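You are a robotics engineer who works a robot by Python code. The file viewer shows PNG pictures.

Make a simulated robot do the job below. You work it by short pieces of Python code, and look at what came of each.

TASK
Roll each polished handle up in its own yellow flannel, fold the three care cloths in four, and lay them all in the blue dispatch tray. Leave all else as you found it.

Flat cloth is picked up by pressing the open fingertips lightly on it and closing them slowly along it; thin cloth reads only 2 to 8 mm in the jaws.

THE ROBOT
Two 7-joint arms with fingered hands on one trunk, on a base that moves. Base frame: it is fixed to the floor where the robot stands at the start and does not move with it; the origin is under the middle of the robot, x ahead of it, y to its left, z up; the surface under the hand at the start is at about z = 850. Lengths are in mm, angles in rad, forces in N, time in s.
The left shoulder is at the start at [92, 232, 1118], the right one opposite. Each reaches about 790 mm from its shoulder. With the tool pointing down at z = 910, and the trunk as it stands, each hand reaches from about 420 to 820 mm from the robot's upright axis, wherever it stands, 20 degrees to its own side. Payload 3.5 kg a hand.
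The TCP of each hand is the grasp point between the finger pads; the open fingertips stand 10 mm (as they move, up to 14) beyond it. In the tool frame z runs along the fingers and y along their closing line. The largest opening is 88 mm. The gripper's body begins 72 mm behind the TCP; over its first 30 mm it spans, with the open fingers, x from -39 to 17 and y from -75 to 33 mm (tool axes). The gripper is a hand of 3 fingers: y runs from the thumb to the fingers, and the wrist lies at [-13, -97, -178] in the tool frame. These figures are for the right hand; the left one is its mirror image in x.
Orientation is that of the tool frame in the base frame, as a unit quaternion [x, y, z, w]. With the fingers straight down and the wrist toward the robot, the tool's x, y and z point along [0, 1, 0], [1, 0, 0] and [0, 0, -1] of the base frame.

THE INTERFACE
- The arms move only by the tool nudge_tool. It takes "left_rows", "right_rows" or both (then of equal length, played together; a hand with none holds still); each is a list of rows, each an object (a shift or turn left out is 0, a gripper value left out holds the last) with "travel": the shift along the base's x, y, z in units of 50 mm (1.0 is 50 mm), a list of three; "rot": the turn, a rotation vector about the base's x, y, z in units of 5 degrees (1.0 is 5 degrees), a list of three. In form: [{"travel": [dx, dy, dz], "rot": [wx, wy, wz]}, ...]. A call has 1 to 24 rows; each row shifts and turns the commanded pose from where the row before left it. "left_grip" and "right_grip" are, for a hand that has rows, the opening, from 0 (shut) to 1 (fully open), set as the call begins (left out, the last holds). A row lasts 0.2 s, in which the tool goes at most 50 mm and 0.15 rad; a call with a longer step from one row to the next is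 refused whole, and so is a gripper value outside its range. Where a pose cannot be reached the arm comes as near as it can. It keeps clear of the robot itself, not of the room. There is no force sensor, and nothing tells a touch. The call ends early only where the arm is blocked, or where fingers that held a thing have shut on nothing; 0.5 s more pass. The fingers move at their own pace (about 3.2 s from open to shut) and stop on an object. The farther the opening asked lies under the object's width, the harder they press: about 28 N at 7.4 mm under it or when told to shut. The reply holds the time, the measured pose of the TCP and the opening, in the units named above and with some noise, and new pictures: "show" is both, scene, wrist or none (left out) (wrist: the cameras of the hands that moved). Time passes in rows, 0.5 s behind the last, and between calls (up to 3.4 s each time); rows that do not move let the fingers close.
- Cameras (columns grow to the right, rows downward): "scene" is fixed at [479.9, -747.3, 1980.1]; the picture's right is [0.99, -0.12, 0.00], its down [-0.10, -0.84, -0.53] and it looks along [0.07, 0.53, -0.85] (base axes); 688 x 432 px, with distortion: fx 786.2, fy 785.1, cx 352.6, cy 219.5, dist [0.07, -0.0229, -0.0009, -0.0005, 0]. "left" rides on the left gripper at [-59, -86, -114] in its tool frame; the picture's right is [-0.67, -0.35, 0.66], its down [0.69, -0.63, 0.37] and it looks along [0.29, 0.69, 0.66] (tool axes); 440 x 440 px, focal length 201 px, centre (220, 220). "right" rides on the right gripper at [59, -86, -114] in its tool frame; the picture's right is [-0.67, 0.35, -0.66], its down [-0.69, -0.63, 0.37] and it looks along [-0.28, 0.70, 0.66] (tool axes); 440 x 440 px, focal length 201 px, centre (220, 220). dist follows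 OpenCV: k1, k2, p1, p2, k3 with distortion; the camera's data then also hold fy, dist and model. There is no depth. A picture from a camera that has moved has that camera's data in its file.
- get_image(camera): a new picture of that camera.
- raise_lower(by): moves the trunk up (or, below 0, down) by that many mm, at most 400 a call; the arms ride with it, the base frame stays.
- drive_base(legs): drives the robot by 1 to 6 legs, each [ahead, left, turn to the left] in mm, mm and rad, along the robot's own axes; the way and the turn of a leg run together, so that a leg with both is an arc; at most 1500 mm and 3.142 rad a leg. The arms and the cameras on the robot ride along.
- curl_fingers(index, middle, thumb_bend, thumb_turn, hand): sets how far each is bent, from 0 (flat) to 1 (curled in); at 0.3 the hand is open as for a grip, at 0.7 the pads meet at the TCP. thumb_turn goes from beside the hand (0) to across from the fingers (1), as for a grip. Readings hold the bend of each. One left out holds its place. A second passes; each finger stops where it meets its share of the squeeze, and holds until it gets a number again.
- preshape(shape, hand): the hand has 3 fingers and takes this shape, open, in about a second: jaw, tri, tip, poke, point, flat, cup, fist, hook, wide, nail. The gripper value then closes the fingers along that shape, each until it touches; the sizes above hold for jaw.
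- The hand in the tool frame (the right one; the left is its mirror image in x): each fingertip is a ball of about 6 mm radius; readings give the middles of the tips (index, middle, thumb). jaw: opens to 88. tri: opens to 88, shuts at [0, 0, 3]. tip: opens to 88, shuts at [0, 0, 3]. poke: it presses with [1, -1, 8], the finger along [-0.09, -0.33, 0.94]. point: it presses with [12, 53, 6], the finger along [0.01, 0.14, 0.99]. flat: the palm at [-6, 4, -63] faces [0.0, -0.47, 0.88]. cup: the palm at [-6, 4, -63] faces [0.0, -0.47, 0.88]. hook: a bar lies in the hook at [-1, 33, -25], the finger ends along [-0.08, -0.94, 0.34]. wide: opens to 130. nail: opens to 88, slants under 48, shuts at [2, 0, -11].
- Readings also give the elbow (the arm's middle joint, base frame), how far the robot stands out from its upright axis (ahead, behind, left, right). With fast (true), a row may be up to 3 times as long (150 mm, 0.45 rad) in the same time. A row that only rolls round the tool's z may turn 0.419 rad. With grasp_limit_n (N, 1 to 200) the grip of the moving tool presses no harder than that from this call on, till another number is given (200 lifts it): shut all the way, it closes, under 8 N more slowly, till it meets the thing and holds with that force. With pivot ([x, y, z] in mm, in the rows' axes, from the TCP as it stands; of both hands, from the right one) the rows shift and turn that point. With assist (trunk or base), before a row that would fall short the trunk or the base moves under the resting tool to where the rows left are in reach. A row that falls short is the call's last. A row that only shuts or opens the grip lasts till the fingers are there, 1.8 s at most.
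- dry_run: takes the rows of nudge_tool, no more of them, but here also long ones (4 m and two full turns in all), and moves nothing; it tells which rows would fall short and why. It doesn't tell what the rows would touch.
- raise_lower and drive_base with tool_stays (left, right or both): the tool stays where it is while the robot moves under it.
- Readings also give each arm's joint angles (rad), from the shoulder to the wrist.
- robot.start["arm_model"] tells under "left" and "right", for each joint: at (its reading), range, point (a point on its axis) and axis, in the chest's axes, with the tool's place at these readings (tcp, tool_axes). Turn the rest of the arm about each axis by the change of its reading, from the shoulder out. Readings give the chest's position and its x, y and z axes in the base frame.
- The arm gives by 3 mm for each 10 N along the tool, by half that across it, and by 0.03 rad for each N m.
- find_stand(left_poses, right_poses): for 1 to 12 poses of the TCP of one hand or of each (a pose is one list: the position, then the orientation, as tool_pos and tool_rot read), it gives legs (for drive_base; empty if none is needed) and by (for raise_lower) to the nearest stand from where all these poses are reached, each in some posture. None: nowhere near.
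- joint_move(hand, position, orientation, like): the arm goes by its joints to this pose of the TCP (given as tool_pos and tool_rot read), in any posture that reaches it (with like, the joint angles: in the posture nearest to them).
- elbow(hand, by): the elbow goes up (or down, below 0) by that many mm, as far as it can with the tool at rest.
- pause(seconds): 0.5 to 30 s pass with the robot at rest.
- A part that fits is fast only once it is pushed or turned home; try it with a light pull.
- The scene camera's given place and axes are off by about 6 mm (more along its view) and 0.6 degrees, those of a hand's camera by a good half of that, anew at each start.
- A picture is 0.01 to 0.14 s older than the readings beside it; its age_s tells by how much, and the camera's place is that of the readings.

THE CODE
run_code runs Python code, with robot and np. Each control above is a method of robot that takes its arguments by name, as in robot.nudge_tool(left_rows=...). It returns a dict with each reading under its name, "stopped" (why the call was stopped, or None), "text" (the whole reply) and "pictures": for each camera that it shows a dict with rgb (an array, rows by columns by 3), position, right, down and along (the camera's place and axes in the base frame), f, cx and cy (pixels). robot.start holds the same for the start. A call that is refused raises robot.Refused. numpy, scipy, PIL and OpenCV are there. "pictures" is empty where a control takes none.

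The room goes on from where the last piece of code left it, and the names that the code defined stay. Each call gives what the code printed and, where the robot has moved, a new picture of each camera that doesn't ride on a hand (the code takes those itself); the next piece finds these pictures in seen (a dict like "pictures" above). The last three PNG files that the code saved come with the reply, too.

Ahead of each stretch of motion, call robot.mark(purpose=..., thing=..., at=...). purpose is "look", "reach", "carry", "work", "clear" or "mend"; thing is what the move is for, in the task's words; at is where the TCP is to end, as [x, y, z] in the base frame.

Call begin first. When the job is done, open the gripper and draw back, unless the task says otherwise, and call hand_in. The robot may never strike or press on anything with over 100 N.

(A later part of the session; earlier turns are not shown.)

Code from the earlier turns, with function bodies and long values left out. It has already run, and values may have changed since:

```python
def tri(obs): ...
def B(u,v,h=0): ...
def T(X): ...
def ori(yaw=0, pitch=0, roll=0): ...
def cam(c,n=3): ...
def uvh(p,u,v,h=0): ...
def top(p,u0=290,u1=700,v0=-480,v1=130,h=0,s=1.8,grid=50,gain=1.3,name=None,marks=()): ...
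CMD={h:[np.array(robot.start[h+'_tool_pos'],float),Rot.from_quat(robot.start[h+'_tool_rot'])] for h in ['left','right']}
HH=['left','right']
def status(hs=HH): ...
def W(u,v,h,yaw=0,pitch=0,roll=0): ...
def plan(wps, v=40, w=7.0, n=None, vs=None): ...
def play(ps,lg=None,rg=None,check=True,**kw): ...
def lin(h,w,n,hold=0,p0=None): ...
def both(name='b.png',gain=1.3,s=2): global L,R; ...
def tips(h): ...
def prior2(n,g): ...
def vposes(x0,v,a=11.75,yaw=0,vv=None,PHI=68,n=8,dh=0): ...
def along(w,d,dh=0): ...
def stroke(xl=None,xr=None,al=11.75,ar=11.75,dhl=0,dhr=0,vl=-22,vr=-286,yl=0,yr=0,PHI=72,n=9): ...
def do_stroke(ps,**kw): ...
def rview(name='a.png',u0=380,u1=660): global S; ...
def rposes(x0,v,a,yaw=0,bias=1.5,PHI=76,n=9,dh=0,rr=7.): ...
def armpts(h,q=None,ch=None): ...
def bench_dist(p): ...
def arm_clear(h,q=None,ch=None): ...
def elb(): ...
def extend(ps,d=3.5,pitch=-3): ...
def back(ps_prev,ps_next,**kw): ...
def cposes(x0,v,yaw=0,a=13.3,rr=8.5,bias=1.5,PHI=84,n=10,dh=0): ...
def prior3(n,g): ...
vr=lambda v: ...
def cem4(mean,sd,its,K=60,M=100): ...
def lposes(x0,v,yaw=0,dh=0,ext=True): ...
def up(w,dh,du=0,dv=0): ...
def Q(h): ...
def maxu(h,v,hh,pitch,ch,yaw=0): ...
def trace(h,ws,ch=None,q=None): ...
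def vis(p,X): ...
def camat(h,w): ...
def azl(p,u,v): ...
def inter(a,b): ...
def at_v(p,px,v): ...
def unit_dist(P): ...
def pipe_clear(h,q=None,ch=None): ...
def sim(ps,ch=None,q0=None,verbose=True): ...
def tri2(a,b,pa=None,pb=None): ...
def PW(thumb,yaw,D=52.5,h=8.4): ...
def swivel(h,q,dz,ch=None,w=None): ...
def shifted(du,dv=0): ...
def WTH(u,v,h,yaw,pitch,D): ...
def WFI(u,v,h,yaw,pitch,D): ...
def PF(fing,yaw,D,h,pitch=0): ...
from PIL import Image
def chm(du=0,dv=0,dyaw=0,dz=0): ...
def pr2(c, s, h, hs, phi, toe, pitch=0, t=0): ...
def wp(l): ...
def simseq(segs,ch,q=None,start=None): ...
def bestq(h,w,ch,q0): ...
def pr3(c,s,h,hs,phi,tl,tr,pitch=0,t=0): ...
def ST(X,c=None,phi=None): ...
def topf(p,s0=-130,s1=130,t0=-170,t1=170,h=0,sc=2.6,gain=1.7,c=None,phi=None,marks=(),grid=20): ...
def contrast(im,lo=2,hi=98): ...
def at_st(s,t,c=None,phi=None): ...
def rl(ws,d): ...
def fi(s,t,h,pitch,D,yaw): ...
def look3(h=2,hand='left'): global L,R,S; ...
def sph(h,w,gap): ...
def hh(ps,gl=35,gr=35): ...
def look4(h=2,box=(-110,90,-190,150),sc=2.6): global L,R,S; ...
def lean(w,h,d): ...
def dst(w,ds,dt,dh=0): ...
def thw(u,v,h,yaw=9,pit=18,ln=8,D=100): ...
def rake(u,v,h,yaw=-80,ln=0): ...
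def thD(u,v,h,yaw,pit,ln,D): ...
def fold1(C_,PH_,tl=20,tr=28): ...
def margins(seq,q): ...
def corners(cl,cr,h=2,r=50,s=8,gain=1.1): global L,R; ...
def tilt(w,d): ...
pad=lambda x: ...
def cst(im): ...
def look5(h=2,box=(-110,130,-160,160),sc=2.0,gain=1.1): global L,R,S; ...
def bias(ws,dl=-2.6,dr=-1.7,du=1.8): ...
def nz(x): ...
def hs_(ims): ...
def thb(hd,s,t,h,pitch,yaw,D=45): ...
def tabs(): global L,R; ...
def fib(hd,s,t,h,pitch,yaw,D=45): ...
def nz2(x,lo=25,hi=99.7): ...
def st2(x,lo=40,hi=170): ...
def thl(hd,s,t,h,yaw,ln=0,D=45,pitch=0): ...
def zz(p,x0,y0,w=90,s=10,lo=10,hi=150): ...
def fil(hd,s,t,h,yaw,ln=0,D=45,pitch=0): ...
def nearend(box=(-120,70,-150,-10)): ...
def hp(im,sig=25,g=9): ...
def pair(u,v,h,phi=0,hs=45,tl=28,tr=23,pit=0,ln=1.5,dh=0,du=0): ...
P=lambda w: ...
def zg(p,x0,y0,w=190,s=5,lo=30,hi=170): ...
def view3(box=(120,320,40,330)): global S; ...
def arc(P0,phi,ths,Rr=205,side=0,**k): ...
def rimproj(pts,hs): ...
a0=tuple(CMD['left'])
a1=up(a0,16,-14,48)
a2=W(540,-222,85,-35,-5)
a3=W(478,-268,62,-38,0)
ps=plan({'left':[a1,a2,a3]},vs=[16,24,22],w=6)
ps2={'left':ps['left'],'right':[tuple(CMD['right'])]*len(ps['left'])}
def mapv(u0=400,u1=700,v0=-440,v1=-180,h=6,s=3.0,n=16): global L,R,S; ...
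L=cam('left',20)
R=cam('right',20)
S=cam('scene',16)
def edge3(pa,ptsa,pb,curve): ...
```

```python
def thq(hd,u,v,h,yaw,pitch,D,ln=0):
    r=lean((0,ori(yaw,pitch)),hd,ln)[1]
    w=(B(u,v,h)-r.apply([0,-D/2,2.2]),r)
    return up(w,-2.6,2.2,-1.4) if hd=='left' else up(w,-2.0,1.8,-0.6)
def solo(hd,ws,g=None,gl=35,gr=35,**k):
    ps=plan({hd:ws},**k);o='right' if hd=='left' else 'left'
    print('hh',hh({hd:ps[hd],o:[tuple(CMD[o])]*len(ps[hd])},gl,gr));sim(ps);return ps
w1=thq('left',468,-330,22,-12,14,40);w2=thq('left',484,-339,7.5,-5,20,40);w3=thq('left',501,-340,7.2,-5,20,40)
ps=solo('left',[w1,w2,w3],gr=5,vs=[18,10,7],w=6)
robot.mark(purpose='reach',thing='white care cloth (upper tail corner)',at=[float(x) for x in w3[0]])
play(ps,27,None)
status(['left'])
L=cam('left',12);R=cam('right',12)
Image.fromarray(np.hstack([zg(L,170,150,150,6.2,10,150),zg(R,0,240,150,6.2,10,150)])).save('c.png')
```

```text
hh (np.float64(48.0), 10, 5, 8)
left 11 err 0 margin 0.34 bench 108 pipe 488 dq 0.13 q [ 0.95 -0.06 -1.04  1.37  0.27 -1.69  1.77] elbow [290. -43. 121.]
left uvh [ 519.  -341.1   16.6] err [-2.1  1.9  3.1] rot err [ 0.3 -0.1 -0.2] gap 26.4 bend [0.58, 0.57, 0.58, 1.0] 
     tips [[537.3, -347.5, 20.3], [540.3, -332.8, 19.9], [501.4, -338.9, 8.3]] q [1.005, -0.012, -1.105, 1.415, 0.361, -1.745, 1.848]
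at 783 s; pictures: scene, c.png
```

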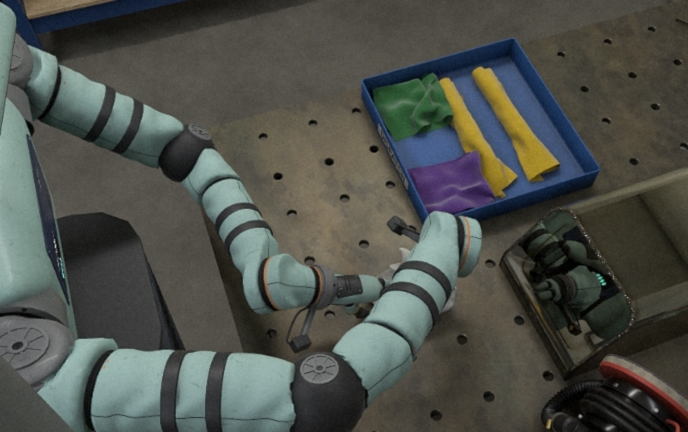

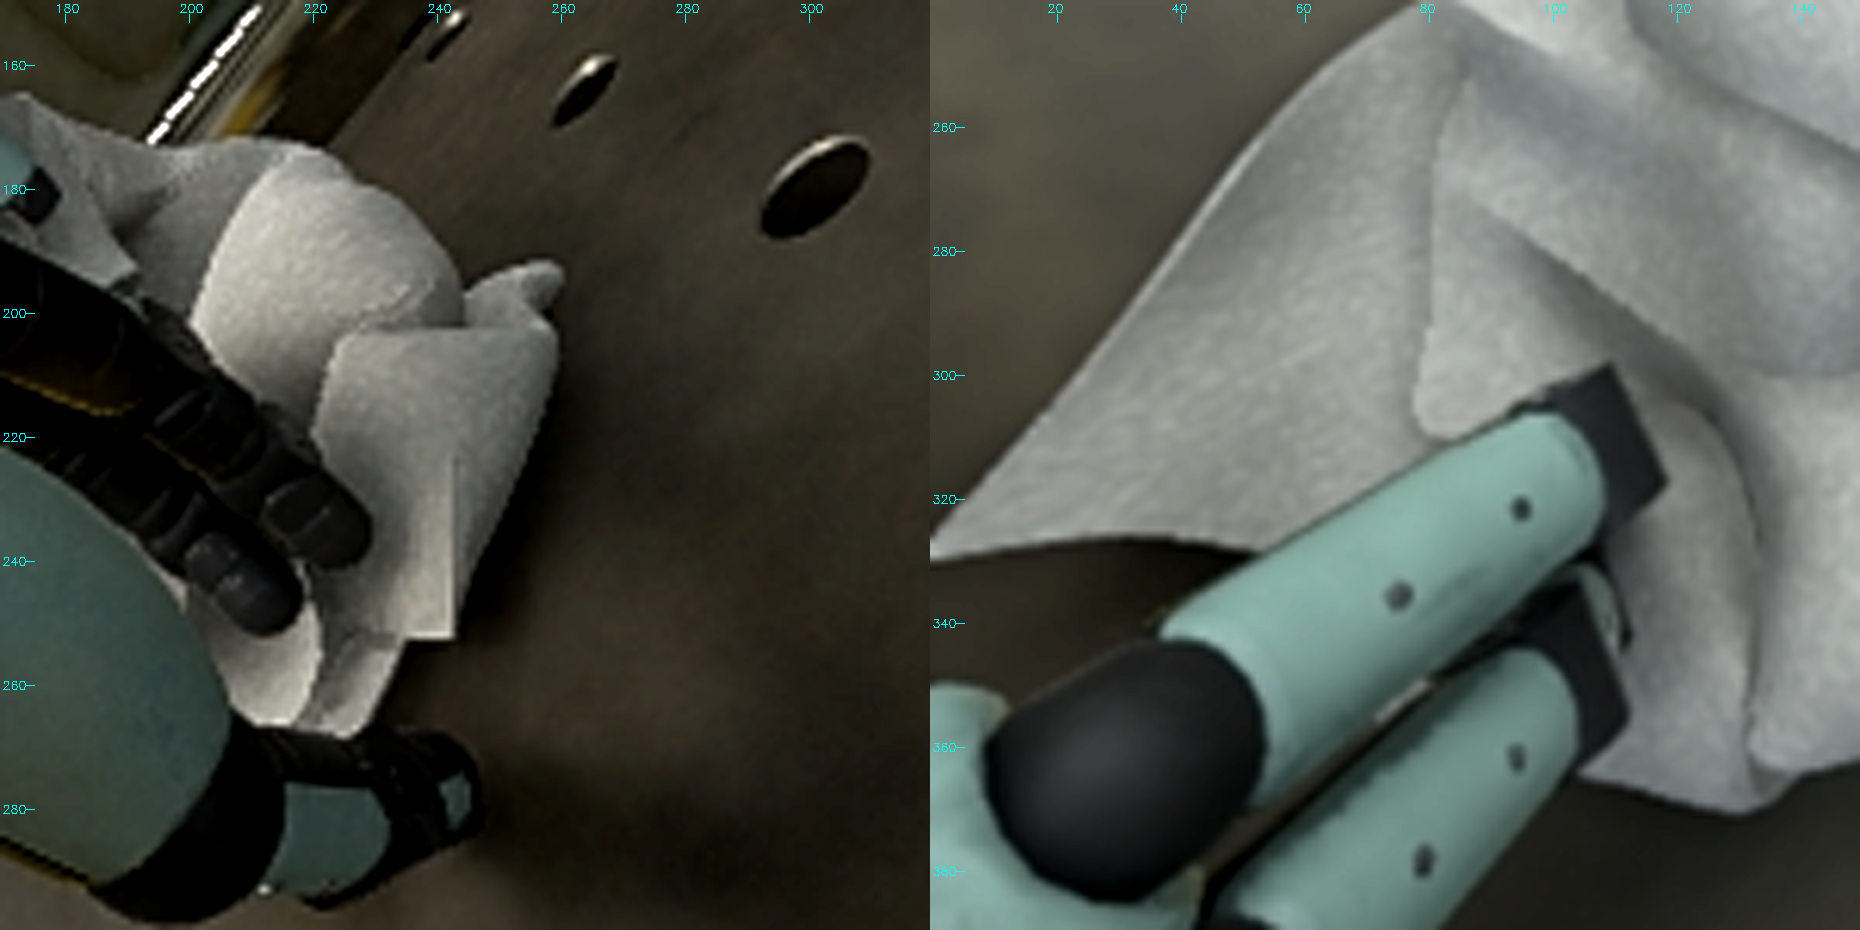

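```python
for h in (5,10,15,20): print(h,uvh(L,242.5,252,h).round(),uvh(L,242.5,224,h).round(),uvh(L,221,252,h).round(),uvh(L,234,254,h).round(),uvh(L,228,268,h).round(),uvh(L,258,203,h).round())
mapv(u0=440,u1=680,v0=-430,v1=-230,h=10,s=3.6)
```

```text
5 [ 523. -349.    5.] [ 555. -361.    5.] [ 548. -329.    5.] [ 530. -341.    5.] [ 522. -331.    5.] [ 560. -385.    5.]
10 [ 516. -351.   10.] [ 545. -363.   10.] [ 540. -333.   10.] [ 522. -344.   10.] [ 515. -334.   10.] [ 551. -385.   10.]
15 [ 508. -353.   15.] [ 536. -364.   15.] [ 531. -336.   15.] [ 514. -347.   15.] [ 507. -338.   15.] [ 541. -385.   15.]
20 [ 501. -356.   20.] [ 527. -366.   20.] [ 522. -339.   20.] [ 507. -349.   20.] [ 500. -341.   20.] [ 532. -386.   20.]
at 783 s; pictures: c.png, a.png, b.png
```

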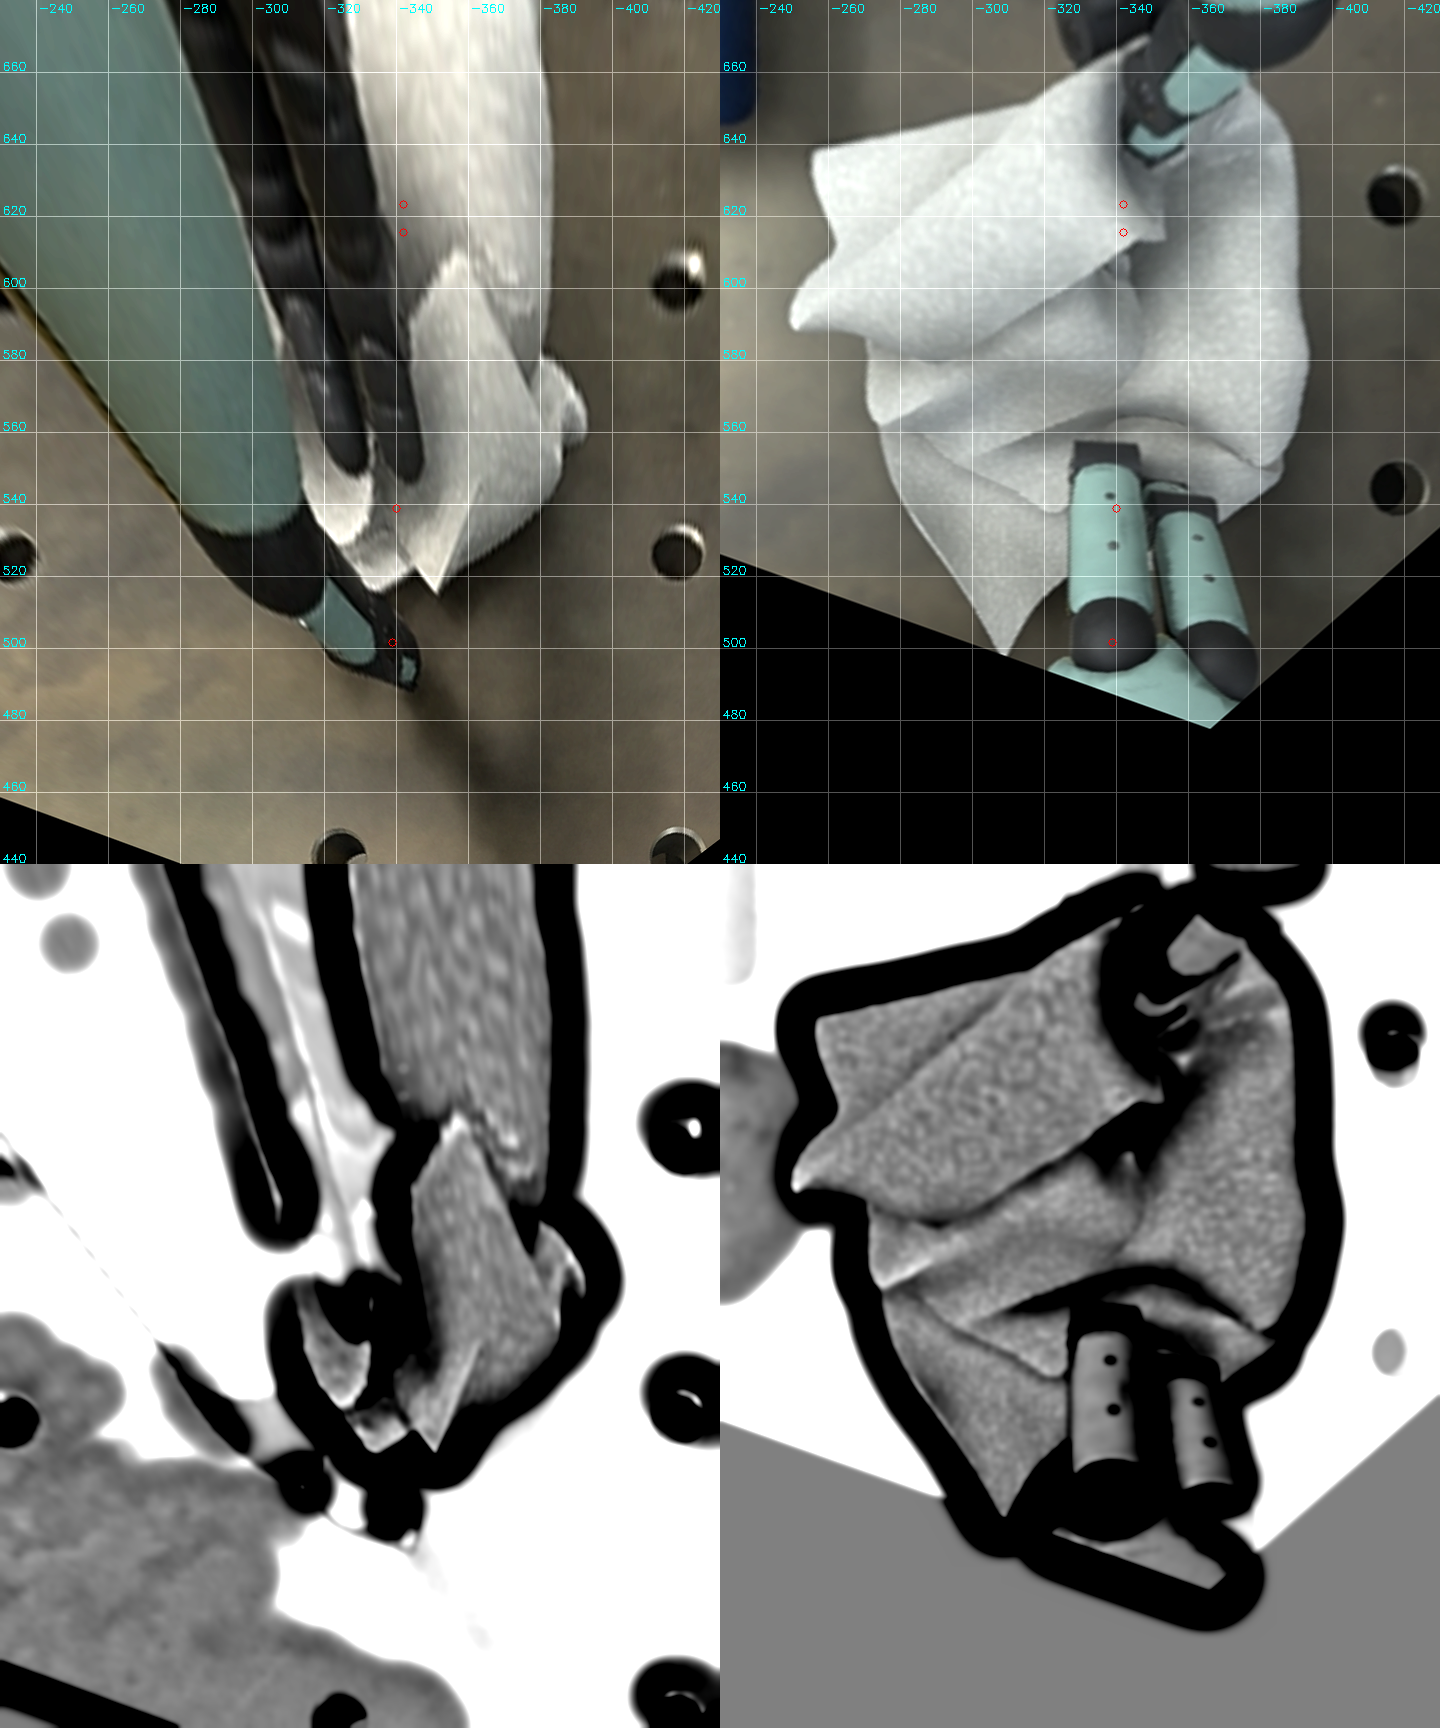

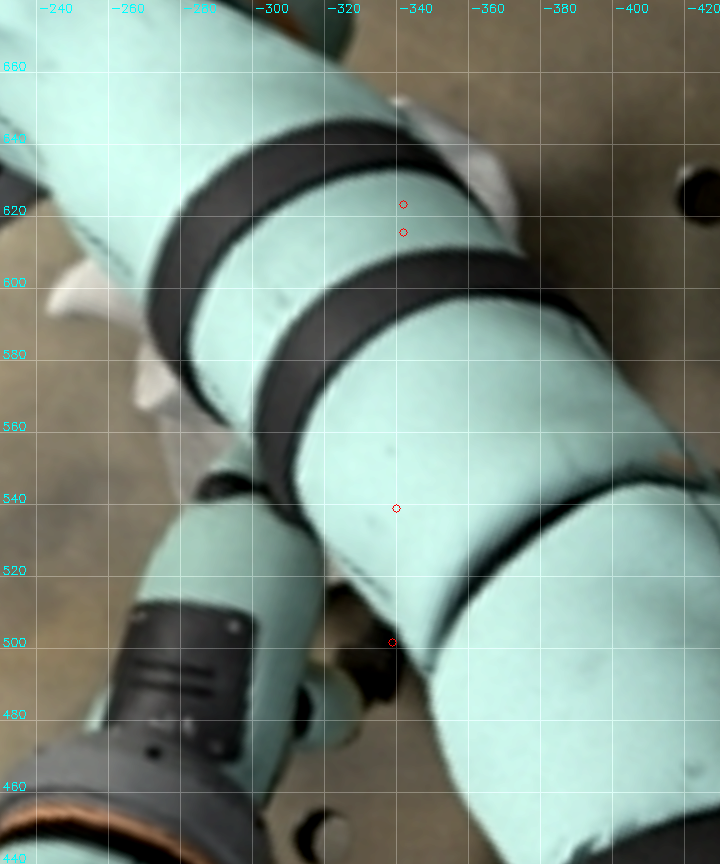

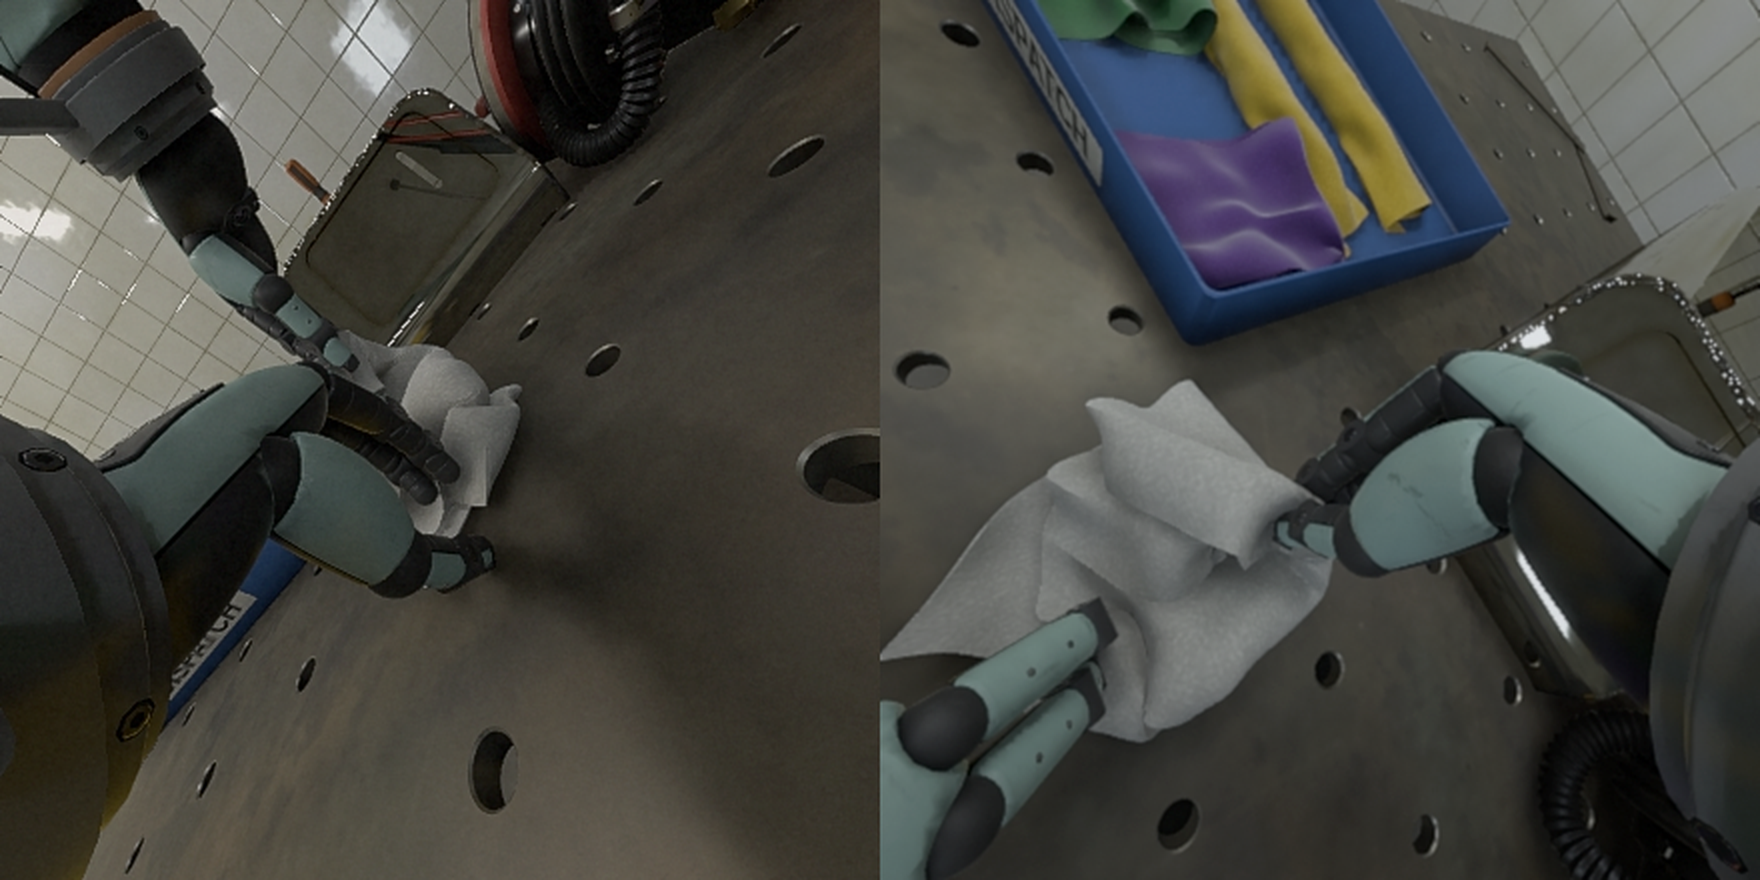

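```python
def fiq(hd,u,v,h,yaw,pitch,D,ln=0):
    r=lean((0,ori(yaw,pitch)),hd,ln)[1]
    w=(B(u,v,h)-r.apply([0,D/2,3.6]),r)
    return up(w,-2.6,2.2,-1.4) if hd=='left' else up(w,-2.0,1.8,-0.6)
b0=tuple(CMD['right'])
l1=fiq('left',536,-341,11,-5,0,40);l2=fiq('left',534,-341,5.0,-7,-8,40);l3=fiq('left',497,-306,5.0,-24,-9,40);l4=fiq('left',457,-267,5.0,-38,-9,40)
r3=up(b0,-8,-10,-2);r4=up(b0,-16,-22,-4)
ps=plan({'left':[l1,l2,l3,l4],'right':[b0,b0,r3,r4]},vs=[8,5,13,13],w=6)
print(hh(ps,27,5));sim(ps)
robot.mark(purpose='mend',thing='white care cloth (draw the tail out straight)',at=[float(x) for x in l4[0]])
play(ps)
status()
mapv(u0=400,u1=680,v0=-430,v1=-190,h=6,s=3.2)
```

```text
(np.float64(32.5), 5, 4, 0)
left 15 err 0 margin 0.31 bench 128 pipe 485 dq 0.12 q [ 0.94  0.29 -0.94  1.76  1.14 -1.79  1.2 ] elbow [312.  61. 132.]
right 15 err 0 margin 0.92 bench 247 pipe 224 dq 0.04 q [ 1.47  0.87 -1.46  1.37  1.8  -1.03  0.75] elbow [ 352. -576.  319.]
left uvh [ 442.6 -255.4   14. ] err [-1.5  1.2  4.9] rot err [-0.2 -0.1  0.1] gap 26.2 bend [0.57, 0.58, 0.58, 1.0] 
     tips [[455.3, -271.1, 6.8], [462.7, -259.6, 7.3], [427.5, -243.0, 15.3]] q [1.018, 0.36, -1.023, 1.799, 1.182, -1.738, 1.276]
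right uvh [ 601.6 -343.5   56.8] err [-1.4  0.5  2.3] rot err [ 0.4  0.1 -0.2] gap 0.0 bend [0.7, 0.72, 0.69, 1.0] 
     tips [[599.9, -337.6, 54.9], [603.5, -353.1, 53.2], [593.9, -345.3, 55.7]] q [1.569, 0.887, -1.62, 1.401, 1.857, -0.925, 0.745]
at 787 s; pictures: scene, c.png, a.png, b.png
```

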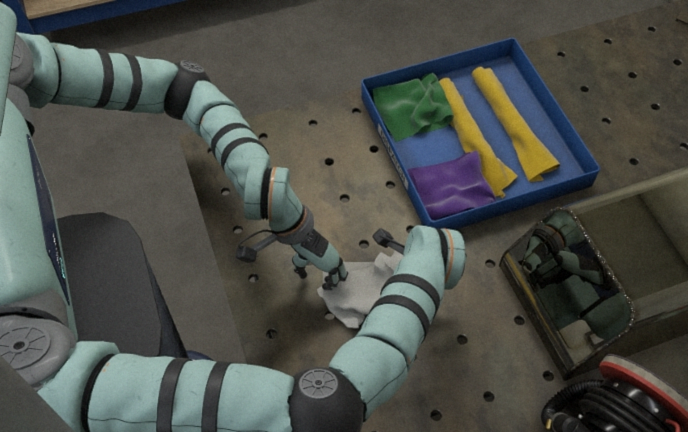

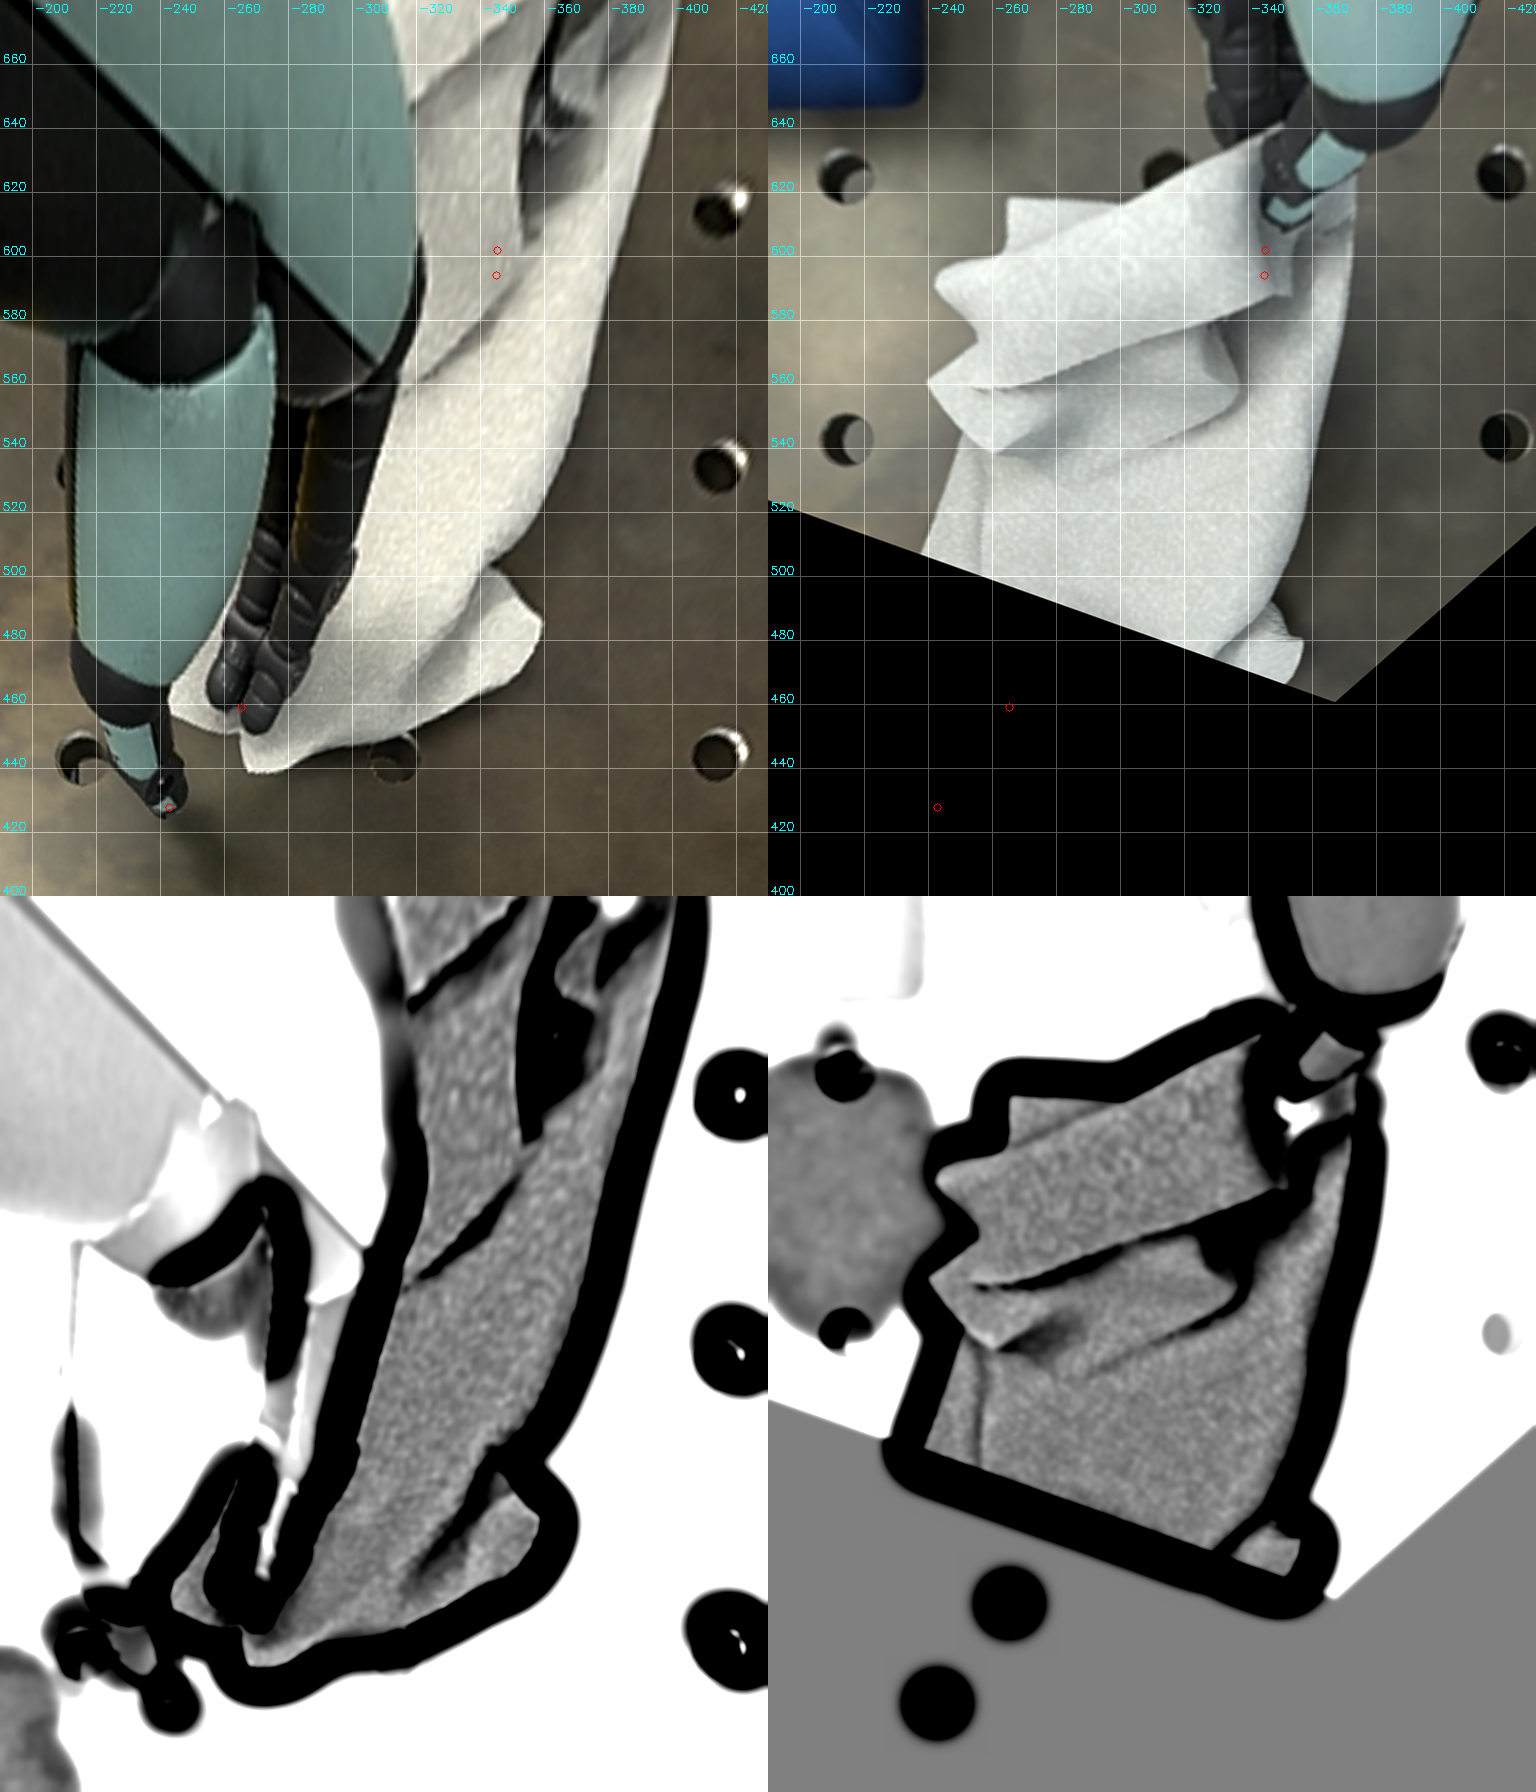

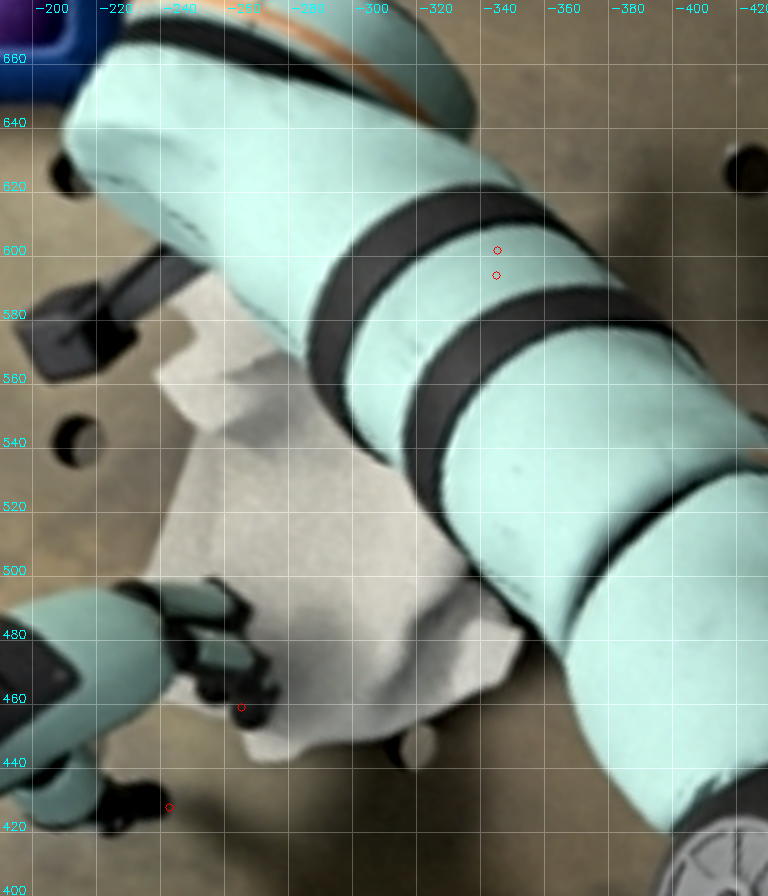

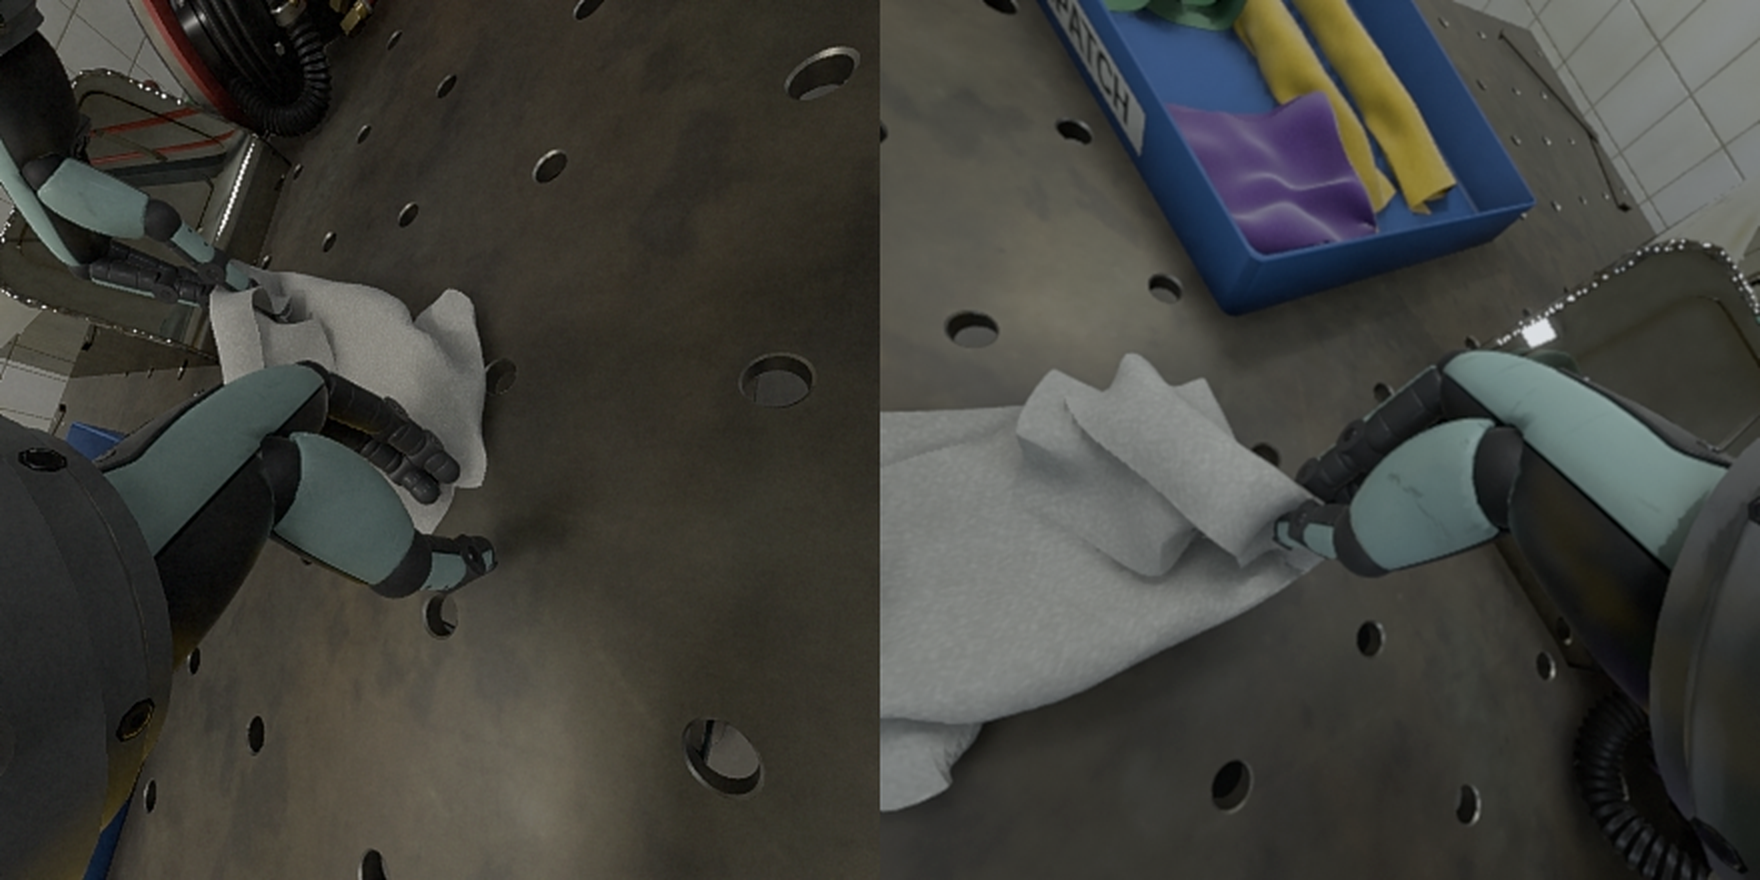

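```python
l0=tuple(CMD['left'])
l1=up(l0,16);l2=thq('left',468,-238,20,-38,14,40);l3=thq('left',469,-238,4.6,-38,20,40);l4=thq('left',445,-241,4.6,-38,20,40)
ps=solo('left',[l1,l2,l3],gr=5,vs=[10,16,8],w=7)
robot.mark(purpose='mend',thing='white care cloth (lower tail corner)',at=[float(x) for x in l4[0]])
play(ps)
L1=cam('left',8)
play({'left':lin('left',l4,4)})
L2=cam('left',8)
l5=up(l4,20);l6=fiq('left',478,-338,32,-25,-6,40)
ps=solo('left',[l5,l6],gr=5,vs=[10,20],w=7)
robot.mark(purpose='mend',thing='white care cloth (pleat at tail right corner)',at=[float(x) for x in l6[0]])
play(ps)
status(['left'])
mapv(u0=400,u1=680,v0=-430,v1=-190,h=6,s=3.2)
Image.fromarray(np.hstack([zg(L1,150,150,180,5,10,160),zg(L2,150,150,180,5,10,160)])).save('b.png')
```

```text
hh (np.float64(92.6), 5, 5, 9)
left 9 err 0 margin 0.62 bench 110 pipe 585 dq 0.18 q [ 0.79  0.47 -1.01  1.89  0.48 -1.14  1.11] elbow [280. 123. 113.]
hh (np.float64(51.0), 7, 3, 0)
left 8 err 0 margin 0.42 bench 104 pipe 507 dq 0.18 q [ 1.02  0.02 -0.88  1.53  0.98 -1.92  1.43] elbow [311. -25. 139.]
left uvh [ 460.2 -330.    37.1] err [-2.3  1.2  2. ] rot err [ 0.3 -0.1 -0.2] gap 27.6 bend [0.58, 0.58, 0.57, 1.0] 
     tips [[475.0, -342.2, 32.0], [481.0, -329.7, 31.3], [440.7, -320.8, 36.0]] q [1.054, 0.056, -0.932, 1.562, 1.03, -1.922, 1.492]
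at 792 s; pictures: scene, c.png, a.png, b.png
```

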